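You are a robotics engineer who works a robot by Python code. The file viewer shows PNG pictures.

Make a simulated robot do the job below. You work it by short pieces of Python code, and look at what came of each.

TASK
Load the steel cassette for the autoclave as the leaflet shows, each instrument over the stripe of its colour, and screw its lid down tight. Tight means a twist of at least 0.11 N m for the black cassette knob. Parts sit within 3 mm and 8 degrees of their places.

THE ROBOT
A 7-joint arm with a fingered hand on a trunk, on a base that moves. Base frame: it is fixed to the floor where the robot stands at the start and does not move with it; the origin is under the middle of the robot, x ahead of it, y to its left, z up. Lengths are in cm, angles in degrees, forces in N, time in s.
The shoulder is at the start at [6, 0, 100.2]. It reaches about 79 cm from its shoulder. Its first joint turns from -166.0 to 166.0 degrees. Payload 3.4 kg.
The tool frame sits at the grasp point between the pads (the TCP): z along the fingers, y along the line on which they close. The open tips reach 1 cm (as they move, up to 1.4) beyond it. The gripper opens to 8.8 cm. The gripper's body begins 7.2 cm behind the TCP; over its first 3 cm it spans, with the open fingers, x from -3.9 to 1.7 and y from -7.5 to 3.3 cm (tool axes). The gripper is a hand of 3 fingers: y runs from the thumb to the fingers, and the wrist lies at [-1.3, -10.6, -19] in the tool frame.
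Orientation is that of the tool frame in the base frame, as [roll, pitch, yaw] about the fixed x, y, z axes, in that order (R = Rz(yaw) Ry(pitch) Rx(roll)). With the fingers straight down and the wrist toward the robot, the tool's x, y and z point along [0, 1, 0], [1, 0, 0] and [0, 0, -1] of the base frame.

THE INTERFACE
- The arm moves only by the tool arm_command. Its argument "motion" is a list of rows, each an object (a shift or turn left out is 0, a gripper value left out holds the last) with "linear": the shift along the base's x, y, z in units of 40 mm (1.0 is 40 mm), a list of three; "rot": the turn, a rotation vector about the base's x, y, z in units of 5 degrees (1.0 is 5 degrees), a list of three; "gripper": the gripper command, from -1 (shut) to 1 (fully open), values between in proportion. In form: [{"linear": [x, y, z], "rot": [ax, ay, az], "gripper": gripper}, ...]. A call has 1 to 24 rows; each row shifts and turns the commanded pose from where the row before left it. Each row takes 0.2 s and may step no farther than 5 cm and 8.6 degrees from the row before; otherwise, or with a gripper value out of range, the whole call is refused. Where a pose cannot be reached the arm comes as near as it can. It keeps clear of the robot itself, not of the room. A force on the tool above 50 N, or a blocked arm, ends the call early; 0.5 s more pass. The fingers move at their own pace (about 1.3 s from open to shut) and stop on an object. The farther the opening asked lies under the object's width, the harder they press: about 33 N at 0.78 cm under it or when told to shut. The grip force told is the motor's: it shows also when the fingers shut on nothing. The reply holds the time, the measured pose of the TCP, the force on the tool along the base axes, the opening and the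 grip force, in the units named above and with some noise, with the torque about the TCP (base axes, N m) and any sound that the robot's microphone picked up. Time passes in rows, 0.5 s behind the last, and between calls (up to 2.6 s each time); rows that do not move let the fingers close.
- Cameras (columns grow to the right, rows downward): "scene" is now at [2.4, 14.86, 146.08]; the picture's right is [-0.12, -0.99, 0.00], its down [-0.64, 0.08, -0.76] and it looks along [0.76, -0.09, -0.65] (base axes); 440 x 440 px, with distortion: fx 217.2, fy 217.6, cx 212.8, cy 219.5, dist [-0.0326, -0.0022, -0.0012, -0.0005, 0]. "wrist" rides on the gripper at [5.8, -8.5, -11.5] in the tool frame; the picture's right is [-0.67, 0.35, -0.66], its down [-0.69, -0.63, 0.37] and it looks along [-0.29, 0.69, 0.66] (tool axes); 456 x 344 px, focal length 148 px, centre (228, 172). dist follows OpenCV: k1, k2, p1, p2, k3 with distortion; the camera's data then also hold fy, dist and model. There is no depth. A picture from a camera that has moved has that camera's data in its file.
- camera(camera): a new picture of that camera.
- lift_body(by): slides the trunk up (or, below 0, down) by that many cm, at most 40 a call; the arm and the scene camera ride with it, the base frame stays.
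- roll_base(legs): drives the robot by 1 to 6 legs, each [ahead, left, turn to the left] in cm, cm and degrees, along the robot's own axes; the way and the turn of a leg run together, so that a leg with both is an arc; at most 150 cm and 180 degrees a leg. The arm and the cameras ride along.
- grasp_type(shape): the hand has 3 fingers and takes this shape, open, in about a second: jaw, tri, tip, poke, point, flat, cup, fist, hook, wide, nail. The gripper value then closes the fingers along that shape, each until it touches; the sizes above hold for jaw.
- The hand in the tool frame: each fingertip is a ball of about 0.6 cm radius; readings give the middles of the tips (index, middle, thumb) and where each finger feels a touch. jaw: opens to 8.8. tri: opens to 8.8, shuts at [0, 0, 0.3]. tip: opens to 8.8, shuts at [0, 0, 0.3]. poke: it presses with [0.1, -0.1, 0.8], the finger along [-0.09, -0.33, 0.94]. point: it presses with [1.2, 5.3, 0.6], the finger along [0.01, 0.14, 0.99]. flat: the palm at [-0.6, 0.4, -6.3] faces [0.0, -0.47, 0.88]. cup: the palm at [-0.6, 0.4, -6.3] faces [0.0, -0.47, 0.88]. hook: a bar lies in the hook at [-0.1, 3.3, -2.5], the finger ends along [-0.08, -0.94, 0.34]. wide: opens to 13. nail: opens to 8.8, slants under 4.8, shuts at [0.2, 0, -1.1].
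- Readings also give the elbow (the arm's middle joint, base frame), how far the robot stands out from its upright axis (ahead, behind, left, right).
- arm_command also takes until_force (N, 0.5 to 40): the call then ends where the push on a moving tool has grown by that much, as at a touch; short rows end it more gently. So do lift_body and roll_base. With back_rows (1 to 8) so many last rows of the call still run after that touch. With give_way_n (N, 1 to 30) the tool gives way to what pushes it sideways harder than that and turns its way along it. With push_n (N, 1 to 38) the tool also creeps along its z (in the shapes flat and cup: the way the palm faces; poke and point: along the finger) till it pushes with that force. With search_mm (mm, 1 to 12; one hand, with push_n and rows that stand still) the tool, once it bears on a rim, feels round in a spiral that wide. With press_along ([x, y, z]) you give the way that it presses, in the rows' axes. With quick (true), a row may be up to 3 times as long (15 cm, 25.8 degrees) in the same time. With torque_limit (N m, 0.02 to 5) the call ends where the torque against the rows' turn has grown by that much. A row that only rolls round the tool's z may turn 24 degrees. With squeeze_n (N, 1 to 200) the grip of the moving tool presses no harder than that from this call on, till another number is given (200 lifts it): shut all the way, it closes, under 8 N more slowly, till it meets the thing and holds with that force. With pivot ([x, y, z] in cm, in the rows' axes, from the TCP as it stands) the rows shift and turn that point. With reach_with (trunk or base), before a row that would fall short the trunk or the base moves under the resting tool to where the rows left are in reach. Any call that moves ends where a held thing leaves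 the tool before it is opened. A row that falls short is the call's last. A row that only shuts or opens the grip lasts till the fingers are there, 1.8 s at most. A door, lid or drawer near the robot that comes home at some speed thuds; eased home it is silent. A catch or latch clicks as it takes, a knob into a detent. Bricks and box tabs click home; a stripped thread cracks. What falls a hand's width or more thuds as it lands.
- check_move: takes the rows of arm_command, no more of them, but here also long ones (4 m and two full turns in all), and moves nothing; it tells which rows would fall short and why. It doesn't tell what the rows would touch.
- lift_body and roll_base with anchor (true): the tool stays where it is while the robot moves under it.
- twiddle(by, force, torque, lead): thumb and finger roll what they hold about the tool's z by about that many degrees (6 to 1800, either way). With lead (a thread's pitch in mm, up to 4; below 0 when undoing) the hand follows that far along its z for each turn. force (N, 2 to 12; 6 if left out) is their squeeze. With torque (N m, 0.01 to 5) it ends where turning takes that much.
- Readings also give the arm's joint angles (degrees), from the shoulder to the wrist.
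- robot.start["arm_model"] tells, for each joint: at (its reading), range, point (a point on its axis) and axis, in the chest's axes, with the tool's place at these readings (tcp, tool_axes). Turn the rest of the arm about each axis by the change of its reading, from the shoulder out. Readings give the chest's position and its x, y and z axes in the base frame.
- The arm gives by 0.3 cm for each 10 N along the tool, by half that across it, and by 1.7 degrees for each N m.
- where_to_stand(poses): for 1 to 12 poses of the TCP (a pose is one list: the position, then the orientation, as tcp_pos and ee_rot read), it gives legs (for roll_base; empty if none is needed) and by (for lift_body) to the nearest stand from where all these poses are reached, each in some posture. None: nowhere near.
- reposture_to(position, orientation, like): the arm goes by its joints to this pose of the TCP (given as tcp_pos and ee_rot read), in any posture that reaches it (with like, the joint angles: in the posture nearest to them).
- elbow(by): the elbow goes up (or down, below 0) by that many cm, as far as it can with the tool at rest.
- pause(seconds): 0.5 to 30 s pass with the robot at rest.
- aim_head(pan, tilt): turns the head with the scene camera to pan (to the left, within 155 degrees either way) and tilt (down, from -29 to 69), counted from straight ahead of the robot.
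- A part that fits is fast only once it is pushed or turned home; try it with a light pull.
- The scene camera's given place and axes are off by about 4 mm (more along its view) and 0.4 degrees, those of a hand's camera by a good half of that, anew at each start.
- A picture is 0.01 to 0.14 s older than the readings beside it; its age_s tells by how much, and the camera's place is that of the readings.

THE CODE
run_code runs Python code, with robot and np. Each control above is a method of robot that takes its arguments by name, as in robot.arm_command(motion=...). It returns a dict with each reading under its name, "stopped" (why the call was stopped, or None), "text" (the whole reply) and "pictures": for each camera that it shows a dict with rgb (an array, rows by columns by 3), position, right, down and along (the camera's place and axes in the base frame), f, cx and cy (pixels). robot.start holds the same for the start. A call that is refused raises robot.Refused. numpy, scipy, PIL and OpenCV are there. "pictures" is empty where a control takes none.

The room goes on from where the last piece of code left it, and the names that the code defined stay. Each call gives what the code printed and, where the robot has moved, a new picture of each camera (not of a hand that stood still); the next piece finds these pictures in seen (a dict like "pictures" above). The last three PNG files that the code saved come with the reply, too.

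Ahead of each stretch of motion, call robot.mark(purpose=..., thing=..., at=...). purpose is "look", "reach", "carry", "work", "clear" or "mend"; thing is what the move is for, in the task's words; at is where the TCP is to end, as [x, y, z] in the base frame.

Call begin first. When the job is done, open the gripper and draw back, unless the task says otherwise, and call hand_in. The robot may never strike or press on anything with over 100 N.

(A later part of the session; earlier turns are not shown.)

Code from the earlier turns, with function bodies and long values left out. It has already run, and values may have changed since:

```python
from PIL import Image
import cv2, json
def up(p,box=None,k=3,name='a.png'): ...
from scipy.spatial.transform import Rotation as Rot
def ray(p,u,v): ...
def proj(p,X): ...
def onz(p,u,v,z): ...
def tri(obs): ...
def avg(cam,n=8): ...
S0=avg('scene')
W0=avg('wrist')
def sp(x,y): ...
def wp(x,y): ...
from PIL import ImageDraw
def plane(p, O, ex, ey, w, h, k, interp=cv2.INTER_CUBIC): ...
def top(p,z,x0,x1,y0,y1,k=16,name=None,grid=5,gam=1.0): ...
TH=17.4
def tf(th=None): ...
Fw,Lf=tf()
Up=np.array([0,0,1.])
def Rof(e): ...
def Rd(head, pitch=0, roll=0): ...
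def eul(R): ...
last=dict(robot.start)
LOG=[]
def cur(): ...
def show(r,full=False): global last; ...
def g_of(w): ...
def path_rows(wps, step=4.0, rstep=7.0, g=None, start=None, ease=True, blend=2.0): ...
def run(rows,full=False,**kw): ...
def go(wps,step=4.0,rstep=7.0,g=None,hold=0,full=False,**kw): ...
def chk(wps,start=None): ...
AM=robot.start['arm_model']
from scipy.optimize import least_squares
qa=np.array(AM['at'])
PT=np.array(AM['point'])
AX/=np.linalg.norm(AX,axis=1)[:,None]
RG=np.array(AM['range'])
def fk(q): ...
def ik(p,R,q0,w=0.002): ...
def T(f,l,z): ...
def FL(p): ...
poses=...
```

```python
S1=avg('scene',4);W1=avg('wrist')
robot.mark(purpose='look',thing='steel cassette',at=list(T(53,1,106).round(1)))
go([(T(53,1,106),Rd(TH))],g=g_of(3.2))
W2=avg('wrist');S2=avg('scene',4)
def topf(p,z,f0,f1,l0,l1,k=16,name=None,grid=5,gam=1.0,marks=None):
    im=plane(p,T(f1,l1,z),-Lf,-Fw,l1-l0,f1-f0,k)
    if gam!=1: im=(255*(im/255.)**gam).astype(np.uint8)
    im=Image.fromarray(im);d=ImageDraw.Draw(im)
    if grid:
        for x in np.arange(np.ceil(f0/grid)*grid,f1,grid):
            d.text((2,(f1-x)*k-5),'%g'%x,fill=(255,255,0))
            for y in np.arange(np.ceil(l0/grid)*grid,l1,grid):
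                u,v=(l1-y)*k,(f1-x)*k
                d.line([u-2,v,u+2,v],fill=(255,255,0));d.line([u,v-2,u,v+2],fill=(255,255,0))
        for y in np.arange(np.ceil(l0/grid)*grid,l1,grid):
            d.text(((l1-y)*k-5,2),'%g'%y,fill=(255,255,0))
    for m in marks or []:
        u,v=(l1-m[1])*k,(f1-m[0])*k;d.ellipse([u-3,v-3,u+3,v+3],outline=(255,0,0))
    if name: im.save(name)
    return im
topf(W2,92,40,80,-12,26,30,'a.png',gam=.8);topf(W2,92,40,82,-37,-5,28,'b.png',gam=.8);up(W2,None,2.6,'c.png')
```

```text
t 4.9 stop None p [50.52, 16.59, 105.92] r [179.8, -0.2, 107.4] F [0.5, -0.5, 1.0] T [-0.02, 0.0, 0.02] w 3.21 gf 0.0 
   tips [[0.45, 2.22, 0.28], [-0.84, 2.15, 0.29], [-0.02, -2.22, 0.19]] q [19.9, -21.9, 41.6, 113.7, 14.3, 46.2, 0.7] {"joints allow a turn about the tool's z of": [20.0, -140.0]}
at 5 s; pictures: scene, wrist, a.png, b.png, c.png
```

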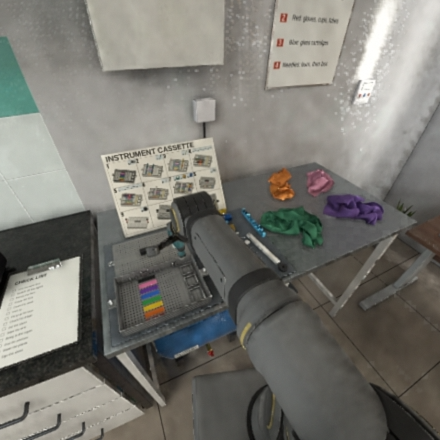

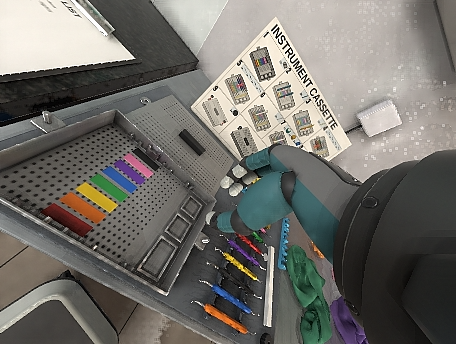

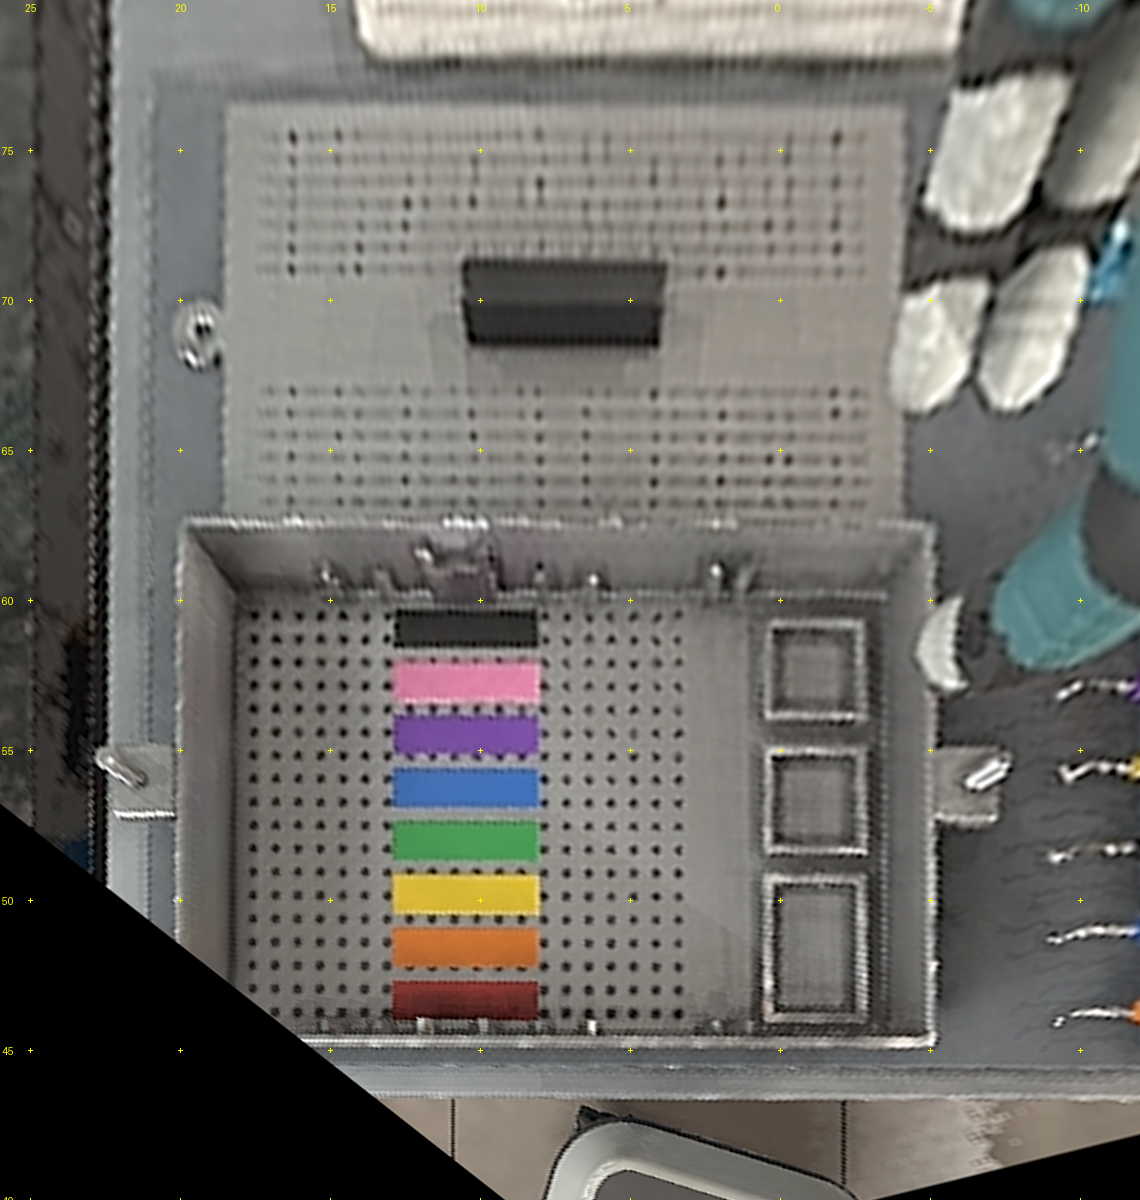

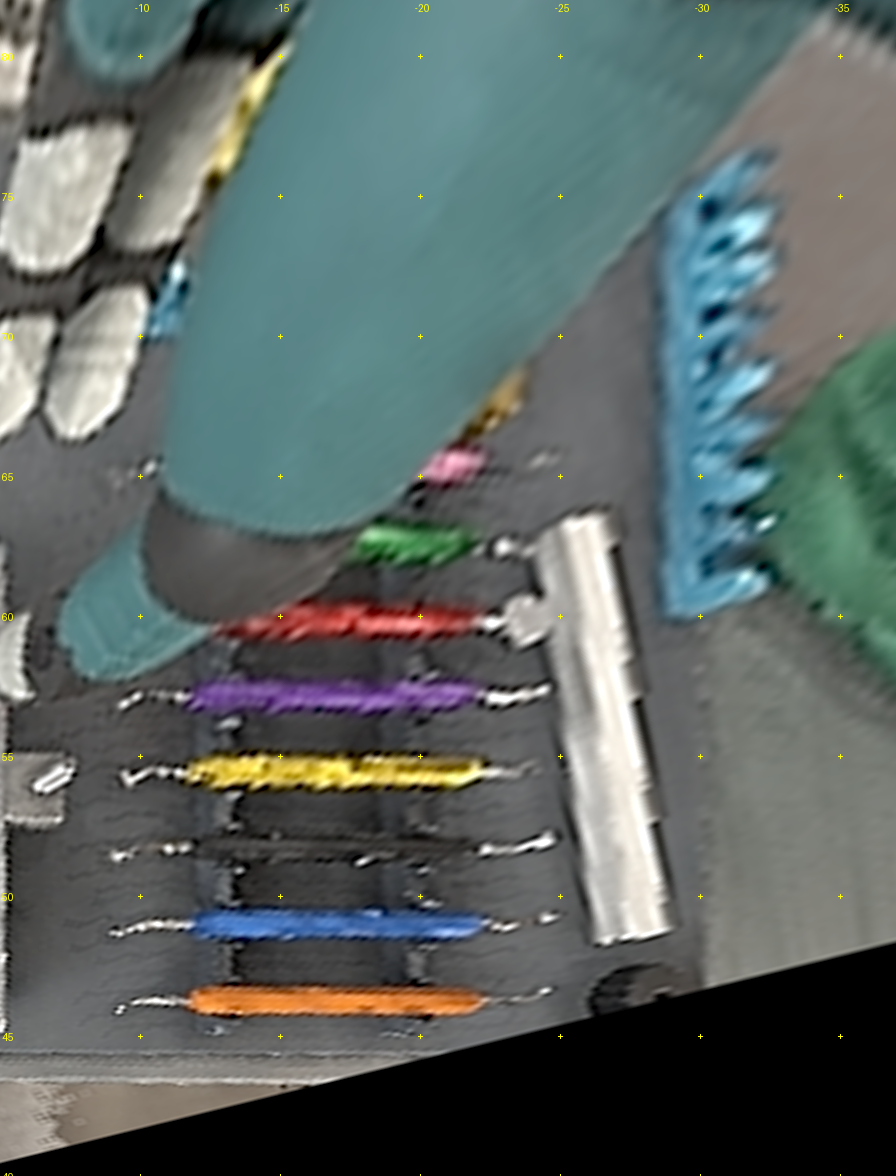

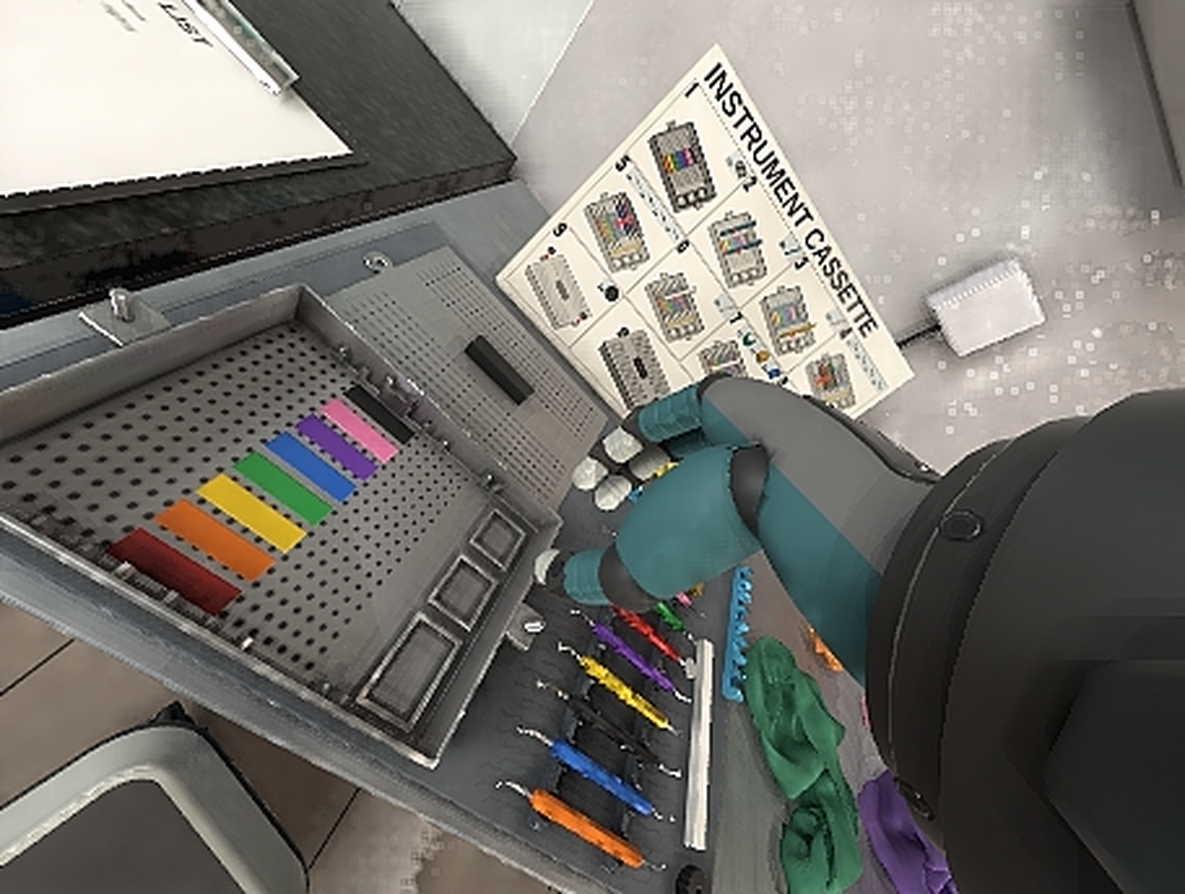

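```python
print(last['text'])
def fit_leaf():
    TL=tri([(S0,100+85/5-.5,110+160/5-.5),(W2,716/2.6-.5,43/2.6-.5)])
    TR=tri([(S0,100+582/5-.5,110+92/5-.5),(W2,915/2.6-.5,378/2.6-.5),(W0,1000/4-.5,256/4-.5)])
    BL=tri([(S0,100+188/5-.5,110+535/5-.5),(W2,497/2.6-.5,280/2.6-.5),(W0,425/4-.5,180/4-.5)])
    return TL,TR,BL
for a in fit_leaf():print(FL(a[0]).round(2),a[1])
TLp,TRp,BLp=[a[0] for a in fit_leaf()]
ey=BLp-TLp;ey-=Lf*(ey@Lf);LH=np.linalg.norm(ey);ey/=LH;LW=np.linalg.norm(TRp-TLp);print(LW,LH,FL(ey))
def leaf(p,name,box=None,k=28):
    x0,y0,x1,y1=box or(0,0,LW,LH)
    Image.fromarray(plane(p,TLp-Lf*x0+ey*y0,-Lf,ey,x1-x0,y1-y0,k,cv2.INTER_LANCZOS4)).save(name)
leaf(W2,'a.png')
im=plane(W2,T(60.3,20,96),-Lf,-Up,26,5,45);Image.fromarray(im).save('b.png')
chk([(T(53,14,100),Rd(TH-90)),(T(53,14,94),None),(T(53,7,100),None),(T(68,-30,100),None),(T(68,-30,93),None)])
chk([(T(53,14,100),Rd(TH+90)),(T(53,14,94),None),(T(53,7,100),None),(T(68,-30,100),None),(T(68,-30,93),None)])
```

```text
t: 4.9
tcp_pos: [50.52, 16.59, 105.92]
ee_rot: [179.8, -0.2, 107.4]
wrist_force: [0.5, -0.5, 1.0]
torque: [-0.02, 0.0, 0.02]
width: 3.21
gripper_force: 0.0
shape: jaw
fingertips: [[0.45, 2.22, 0.28], [-0.84, 2.15, 0.29], [-0.02, -2.22, 0.19]]
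joint angles: [19.9, -21.9, 41.6, 113.7, 14.3, 46.2, 0.7]
elbow: [11.23, 1.63, 125.17]
joints allow a turn about the tool's z of: [20.0, -140.0]
trunk travel left (down, up): [-47.5, 11.5]
robot x, y, heading: [11.8, -3.1, 0.0]
stands out: [44.5, 26.7, 26.6, 26.6]
chest position: [11.41, -2.8, 100.21]
chest axes: [[1.0, 0.0, 0.0007], [0.0, 1.0, -0.0008], [-0.0007, 0.0008, 1.0]]
head pan, tilt: [-6.7, 40.4]
[ 96.09  13.98 115.4 ] [0.51, 0.51]
[ 95.93 -27.32 115.28] [0.64, 0.36, 0.3]
[79.99 13.86 90.8 ] [0.16, 0.19, 0.23]
41.30222468873775 29.3995458684451 [-5.47553619e-01  1.69930343e-17 -8.36770598e-01]
every row is in reach
fingertips at the last pose, as now bent (base frame): [[74.9, -10.1, 92.7], [73.6, -10.5, 92.7], [73.1, -6.0, 92.8]]
would fall short: row 4, 5 (row 4: the arm is stretched; short by 10.6 cm and 0.0 degrees; no clear posture reaches the last pose from here; it does with the base 20.0 cm ahead and 0.0 to the left; with reach_with the robot looks for a place from which the rows are in reach)
fingertips at the last pose, as now bent (base frame): [[72.6, -6.2, 92.7], [74.0, -5.8, 92.7], [74.4, -10.4, 92.8]]
at 5 s; pictures: scene, wrist, a.png, b.png
```

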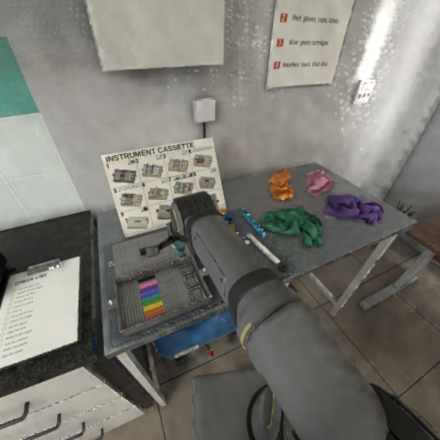

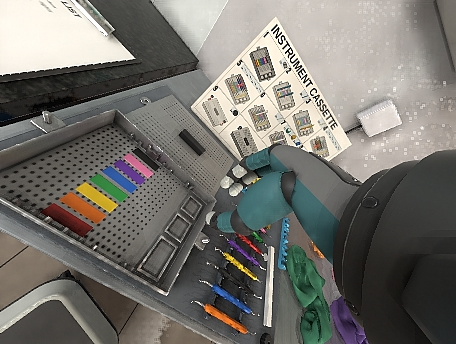

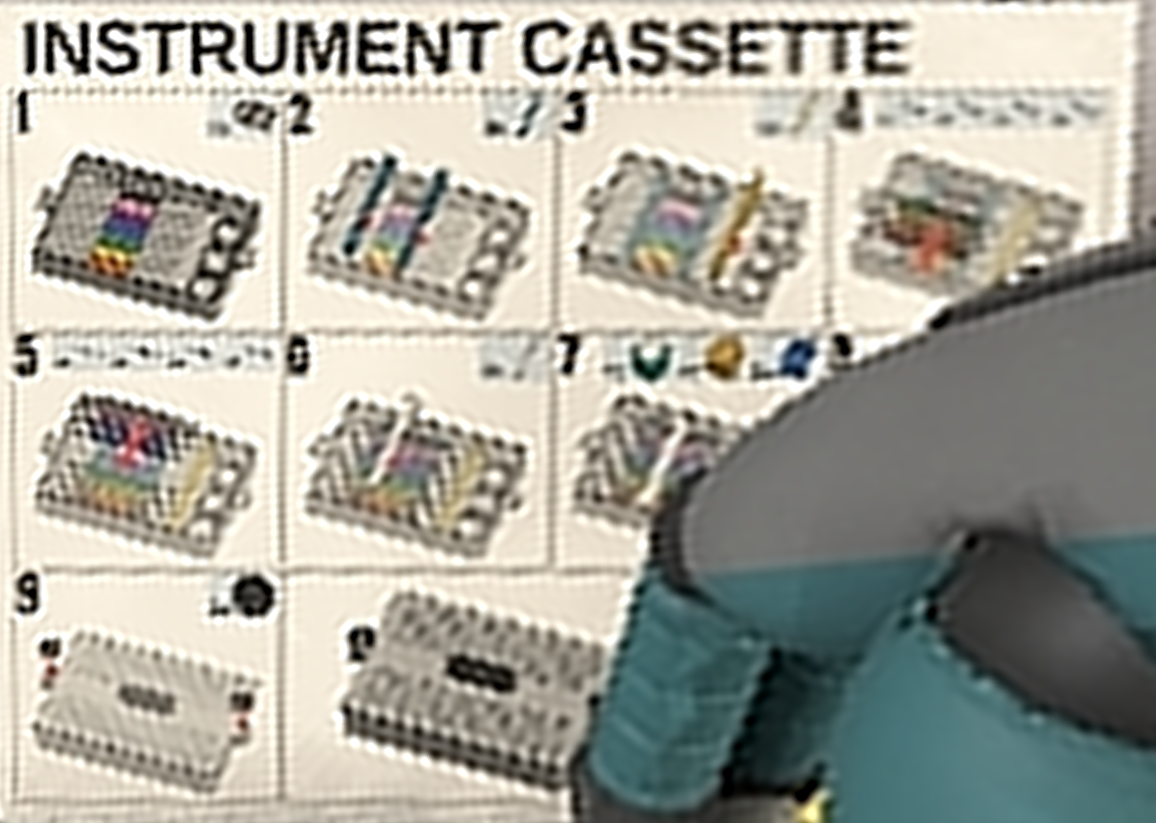

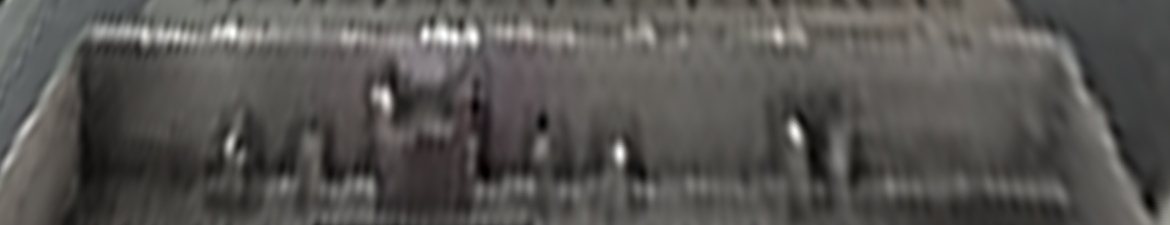

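```python
names=['red','orange','yellow','green','blue','purple','pink','black']
def rect(p,z,f0,f1,l0,l1,k=20):return plane(p,T(f1,l1,z),-Lf,-Fw,l1-l0,f1-f0,k)
ims=[rect(p,91.5,44,63,3,18,20) for p in(W0,W1,W2,S0,S1,S2)]
Image.fromarray(np.vstack([np.hstack(ims[:3]),np.hstack(ims[3:])])).save('a.png')
def stripe_c(p,z=91.5,k=20,f0=44,f1=63,l0=3,l1=18):
    im=rect(p,z,f0,f1,l0,l1,k);h=cv2.cvtColor(im,cv2.COLOR_RGB2HSV).astype(float)
    H,S_,V=h[...,0]*2,h[...,1],h[...,2];out={}
    ch=im.max(2).astype(float)-im.min(2)
    for n,(a,b) in dict(orange=(12,36),yellow=(40,62),green=(105,150),blue=(200,232),purple=(258,295),pink=(315,350)).items():
        m=((H>a)&(H<b)&(ch>30)).astype(np.uint8)
        if m.sum()<500:continue
        m=(m&(ch>0.5*np.percentile(ch[m>0],75))).astype(np.uint8)
        nn,lab,st,ce=cv2.connectedComponentsWithStats(m);i=1+np.argmax(st[1:,4])
        out[n]=(f1-(ce[i,1]+.5)/k,l1-(ce[i,0]+.5)/k,st[i,4]/k/k)
    return out
SC={}
for nm,p in dict(W0=W0,W2=W2,S0=S0,S1=S1,S2=S2).items():
    SC[nm]=stripe_c(p);print(nm,FL(p['position']).round(1),{k:np.round(v,2).tolist() for k,v in SC[nm].items()})
for n in['yellow','green','blue','purple','pink']:
    for pr in[('W0','W2'),('S1','W2')]:
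        ob=[(globals()[a],*proj(globals()[a],T(*SC[a][n][:2],91.5))[0]) for a in pr]
        X,e=tri(ob);print(n,pr,FL(X).round(2),e)
```

```text
W0 [ 23.7 -11.8 133.5] {'orange': [47.74, 10.14, 7.12], 'yellow': [49.54, 10.13, 7.06], 'green': [51.37, 10.09, 6.83], 'blue': [53.21, 10.08, 6.79], 'purple': [55.02, 10.04, 6.88], 'pink': [56.85, 10.09, 7.26]}
W2 [ 44.6   6.7 117.5] {'orange': [48.49, 10.53, 6.53], 'yellow': [50.28, 10.52, 6.63], 'green': [52.1, 10.51, 6.42], 'blue': [53.9, 10.51, 6.36], 'purple': [55.7, 10.49, 6.29], 'pink': [57.51, 10.51, 6.8]}
S0 [  6.7  13.5 146.1] {'orange': [47.69, 10.11, 8.44], 'yellow': [49.48, 10.2, 7.35], 'green': [51.35, 10.14, 5.7], 'blue': [53.13, 10.15, 7.48], 'purple': [55.05, 10.14, 5.74], 'pink': [56.8, 10.13, 9.05]}
S1 [ 16.8   7.2 146.1] {'orange': [47.97, 10.03, 8.4], 'yellow': [49.74, 9.98, 7.46], 'green': [51.64, 9.99, 6.6], 'blue': [53.45, 9.94, 7.32], 'purple': [55.31, 9.94, 6.69], 'pink': [57.06, 9.92, 8.67]}
S2 [ 16.9   7.3 146.1] {'orange': [47.98, 10.03, 8.58], 'yellow': [49.76, 10.02, 7.39], 'green': [51.63, 9.99, 6.64], 'blue': [53.45, 9.95, 7.36], 'purple': [55.32, 9.97, 6.61], 'pink': [57.08, 9.93, 8.58]}
yellow ('W0', 'W2') [50.52 10.82 90.02] [0.11, 0.11]
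yellow ('S1', 'W2') [50.38 10.34 90.63] [0.32, 0.32]
green ('W0', 'W2') [52.45 10.81 89.97] [0.11, 0.11]
green ('S1', 'W2') [52.19 10.32 90.82] [0.31, 0.31]
blue ('W0', 'W2') [54.35 10.8  90.  ] [0.1, 0.1]
blue ('S1', 'W2') [53.98 10.28 90.93] [0.33, 0.33]
purple ('W0', 'W2') [56.26 10.78 89.98] [0.11, 0.11]
purple ('S1', 'W2') [55.73 10.25 91.13] [0.31, 0.31]
pink ('W0', 'W2') [58.11 10.79 90.06] [0.12, 0.12]
pink ('S1', 'W2') [57.5  10.25 91.17] [0.34, 0.34]
at 5 s; pictures: a.png
```

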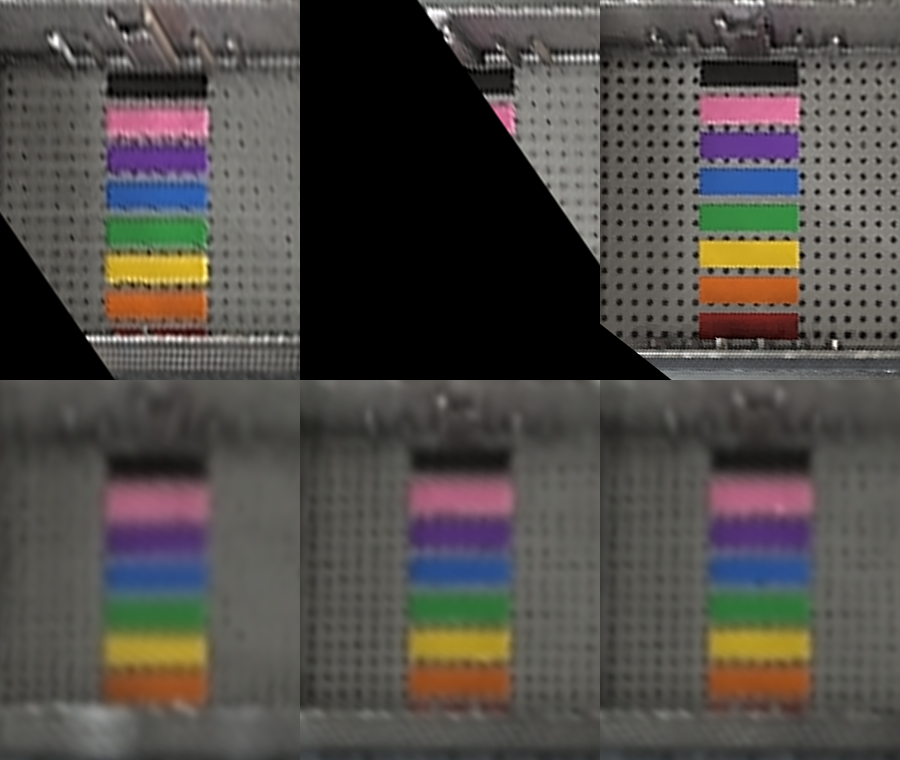

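```python
a=topf(W1,90.3,64,84,-36,-2,30,gam=.8);b=topf(W0,90.3,64,84,-36,-2,30,gam=.8)
Image.fromarray(np.vstack([np.array(a),np.array(b)])).save('a.png')
up(W1,(100,70,220,220),8,'b.png')
print(FL(W1['position']))
```

```text
[ 33.78544512 -18.05962896 133.38      ]
at 5 s; pictures: a.png, b.png
```

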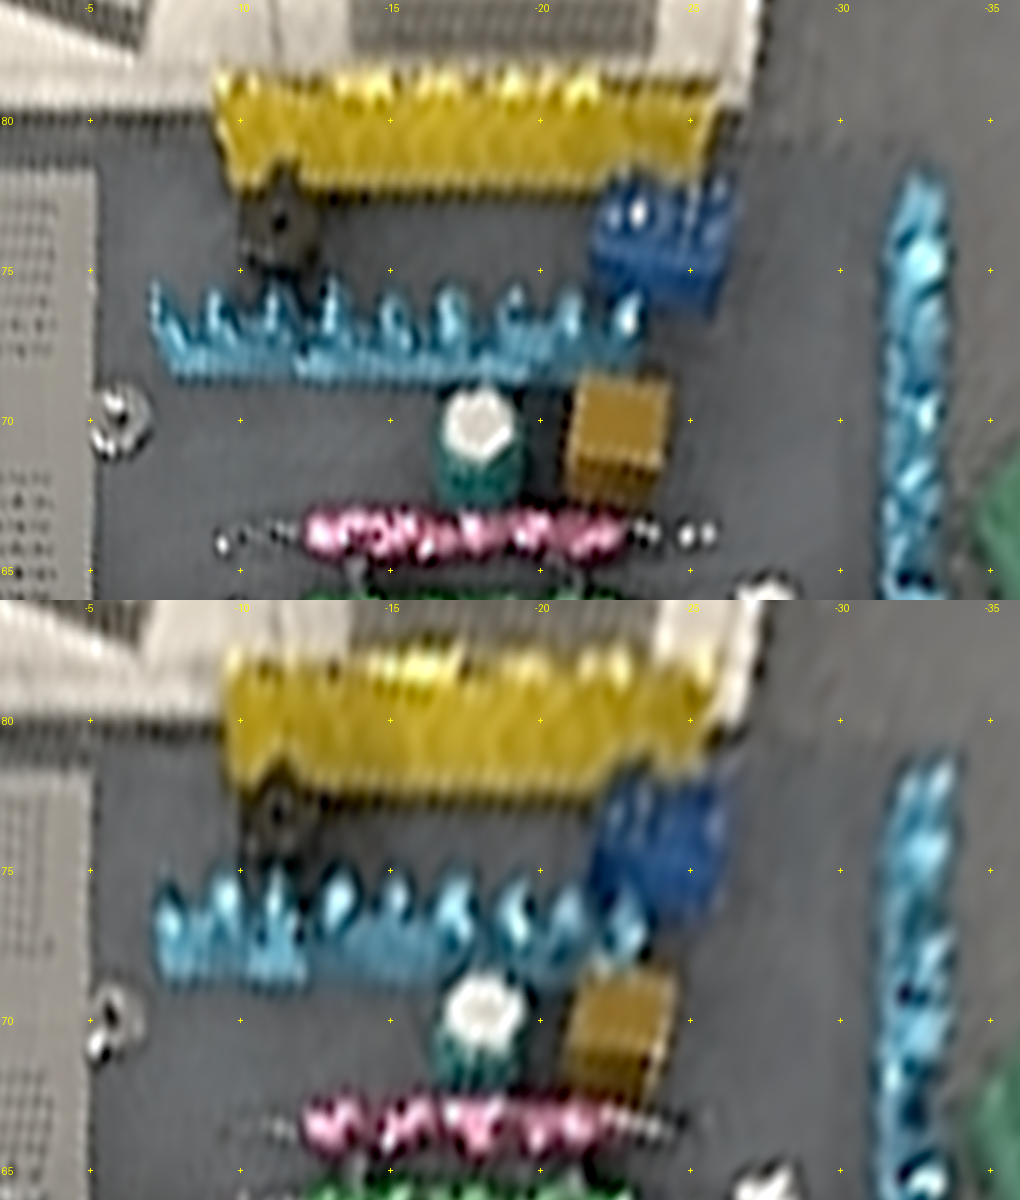

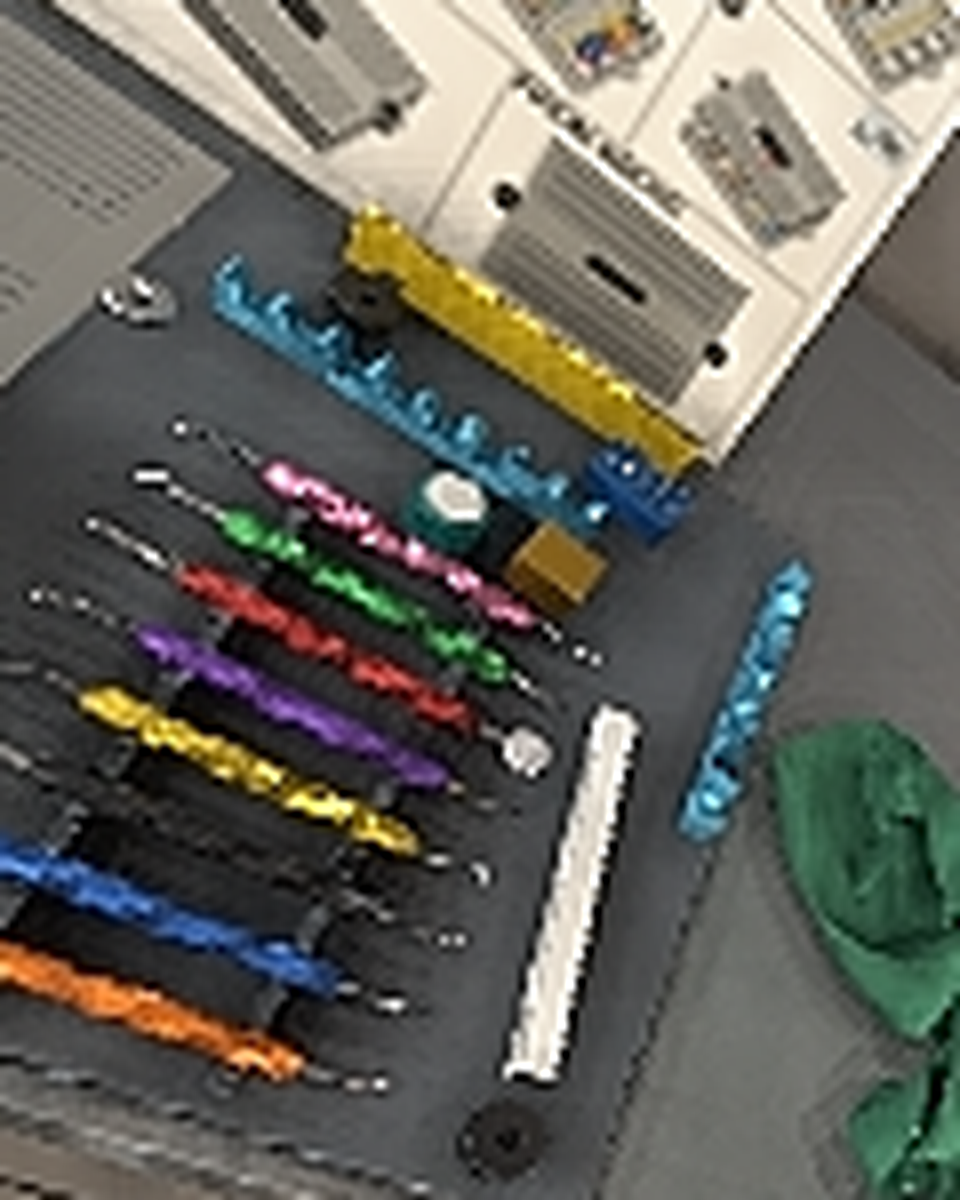

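```python
robot.mark(purpose='reach',thing='blue rack',at=list(T(71.8,-15.2,98.5).round(1)))
go([(T(68,-13,102),None),(T(71.8,-15.2,98.5),Rd(TH))])
W3=avg('wrist')
topf(W3,90.3,60,84,-34,-2,36,'a.png',gam=.8);leaf(W3,'b.png');up(W3,None,2.6,'c.png')
print(FL(last['tcp_pos']),FL(W3['position']))
```

```text
t 7.1 stop None p [72.94, 7.02, 98.53] r [-179.6, 0.2, 107.4] F [-0.3, 0.5, -0.4] T [0.02, 0.02, 0.01] w 3.21 gf 0.1 
   tips [[0.45, 2.22, 0.28], [-0.84, 2.15, 0.29], [-0.02, -2.22, 0.19]] q [19.1, 32.6, 38.6, 75.6, -21.7, 41.9, 2.4] {"joints allow a turn about the tool's z of": [90.0, -60.0]}
[ 71.70155592 -15.11326828  98.53      ] [ 63.2634865   -9.00020977 109.97      ]
at 7 s; pictures: scene, wrist, a.png, b.png, c.png
```

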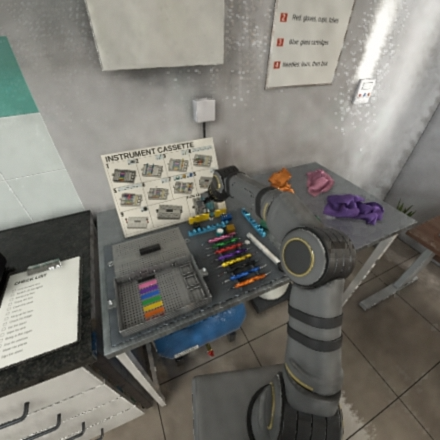

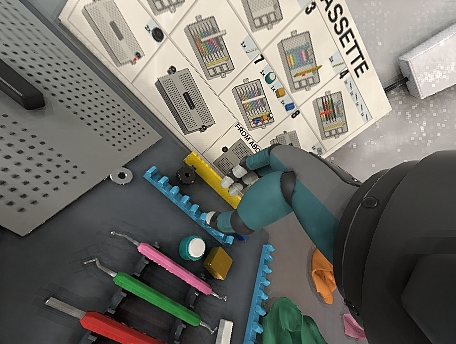

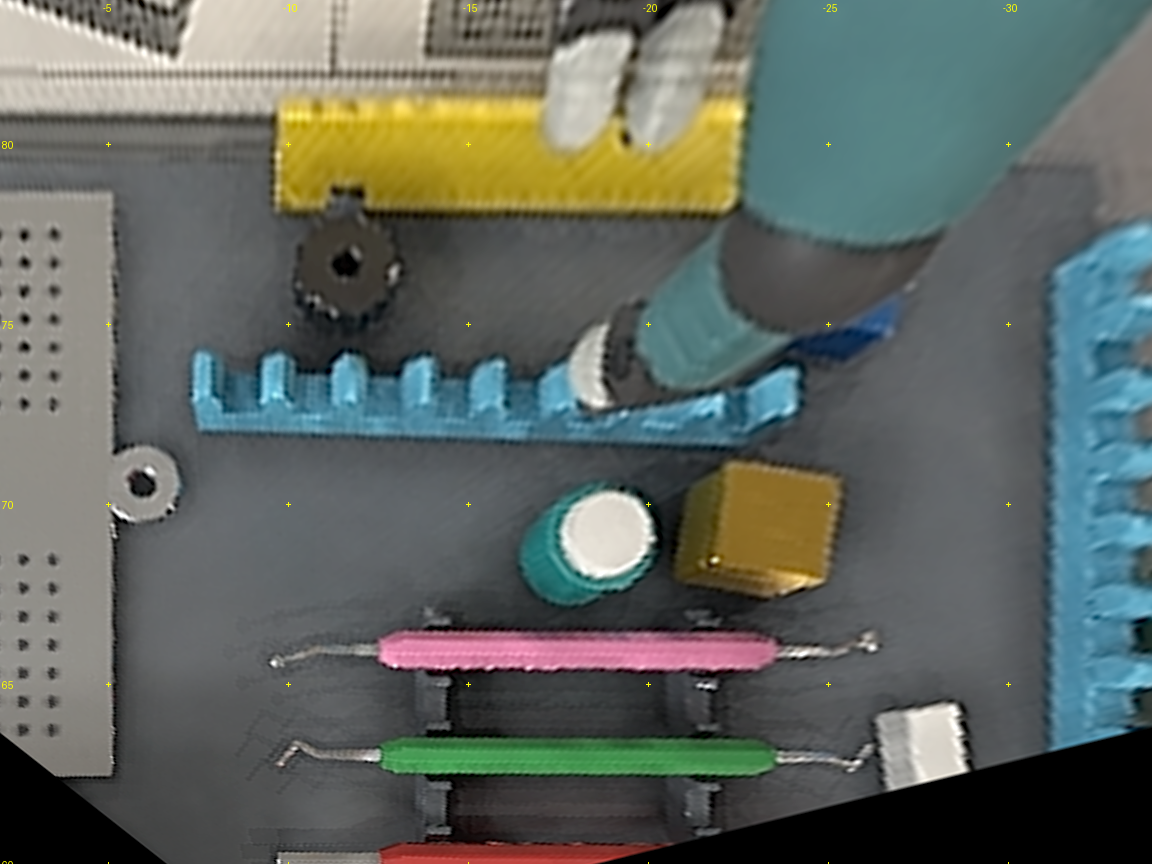

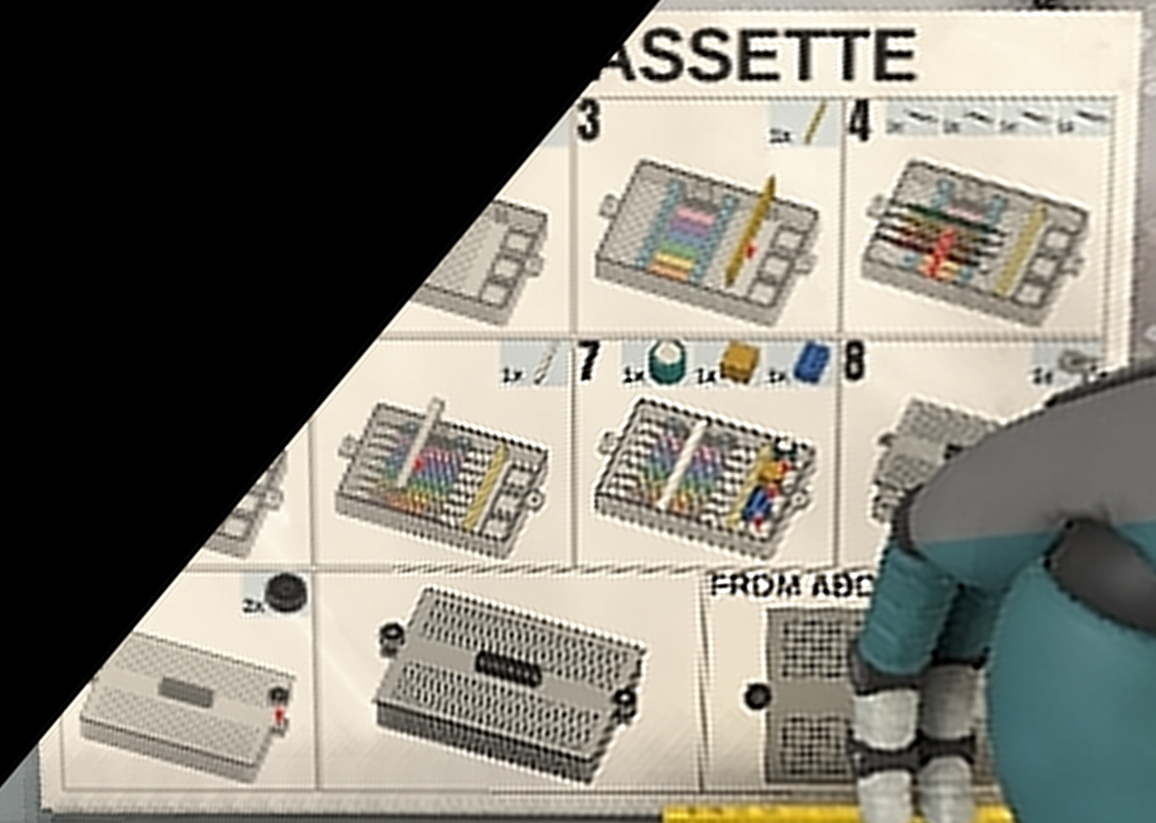

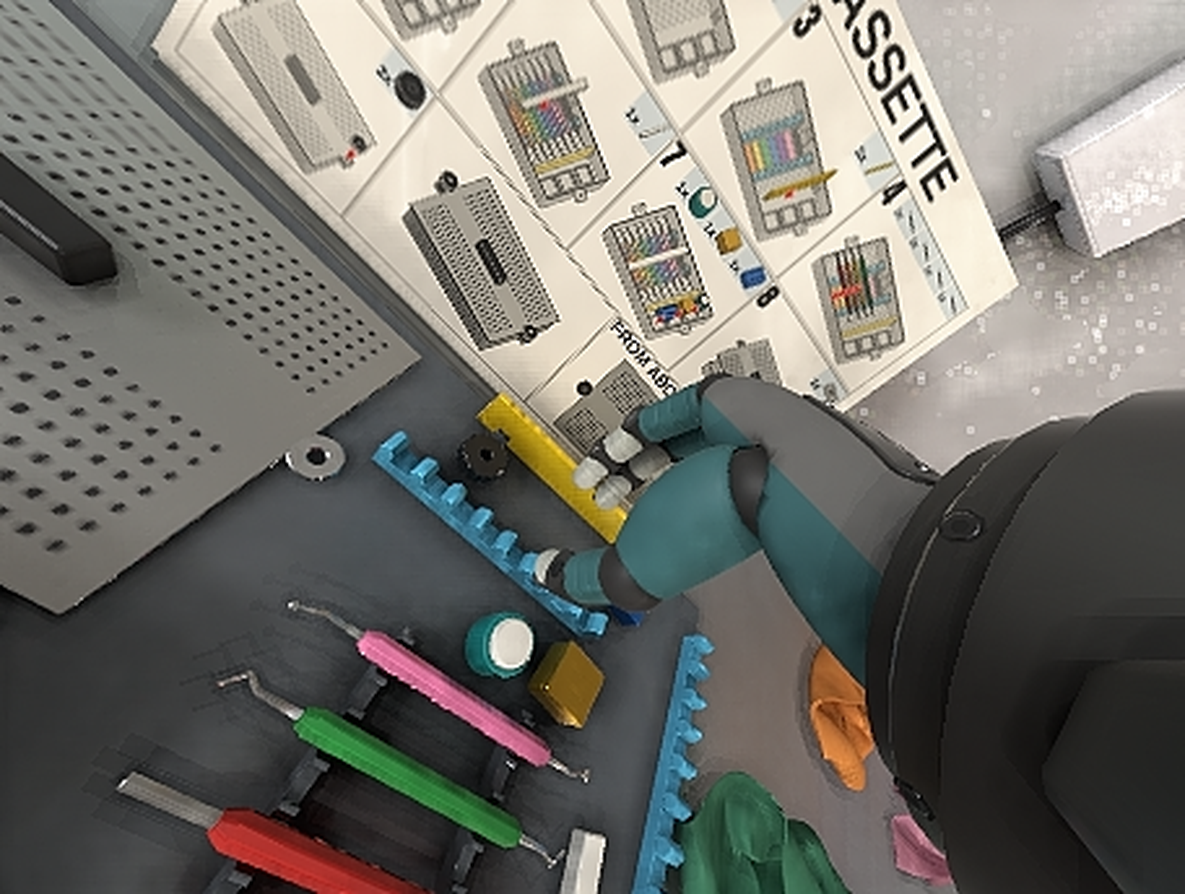

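```python
leaf(W3,'a.png',(19,3,41,21),55)
up(W3,(135,135,235,235),11,'b.png')
topf(W2,90.6,44,64,-6,8,60,'c.png',gam=.8)
```

```text
at 7 s; pictures: a.png, b.png, c.png
```

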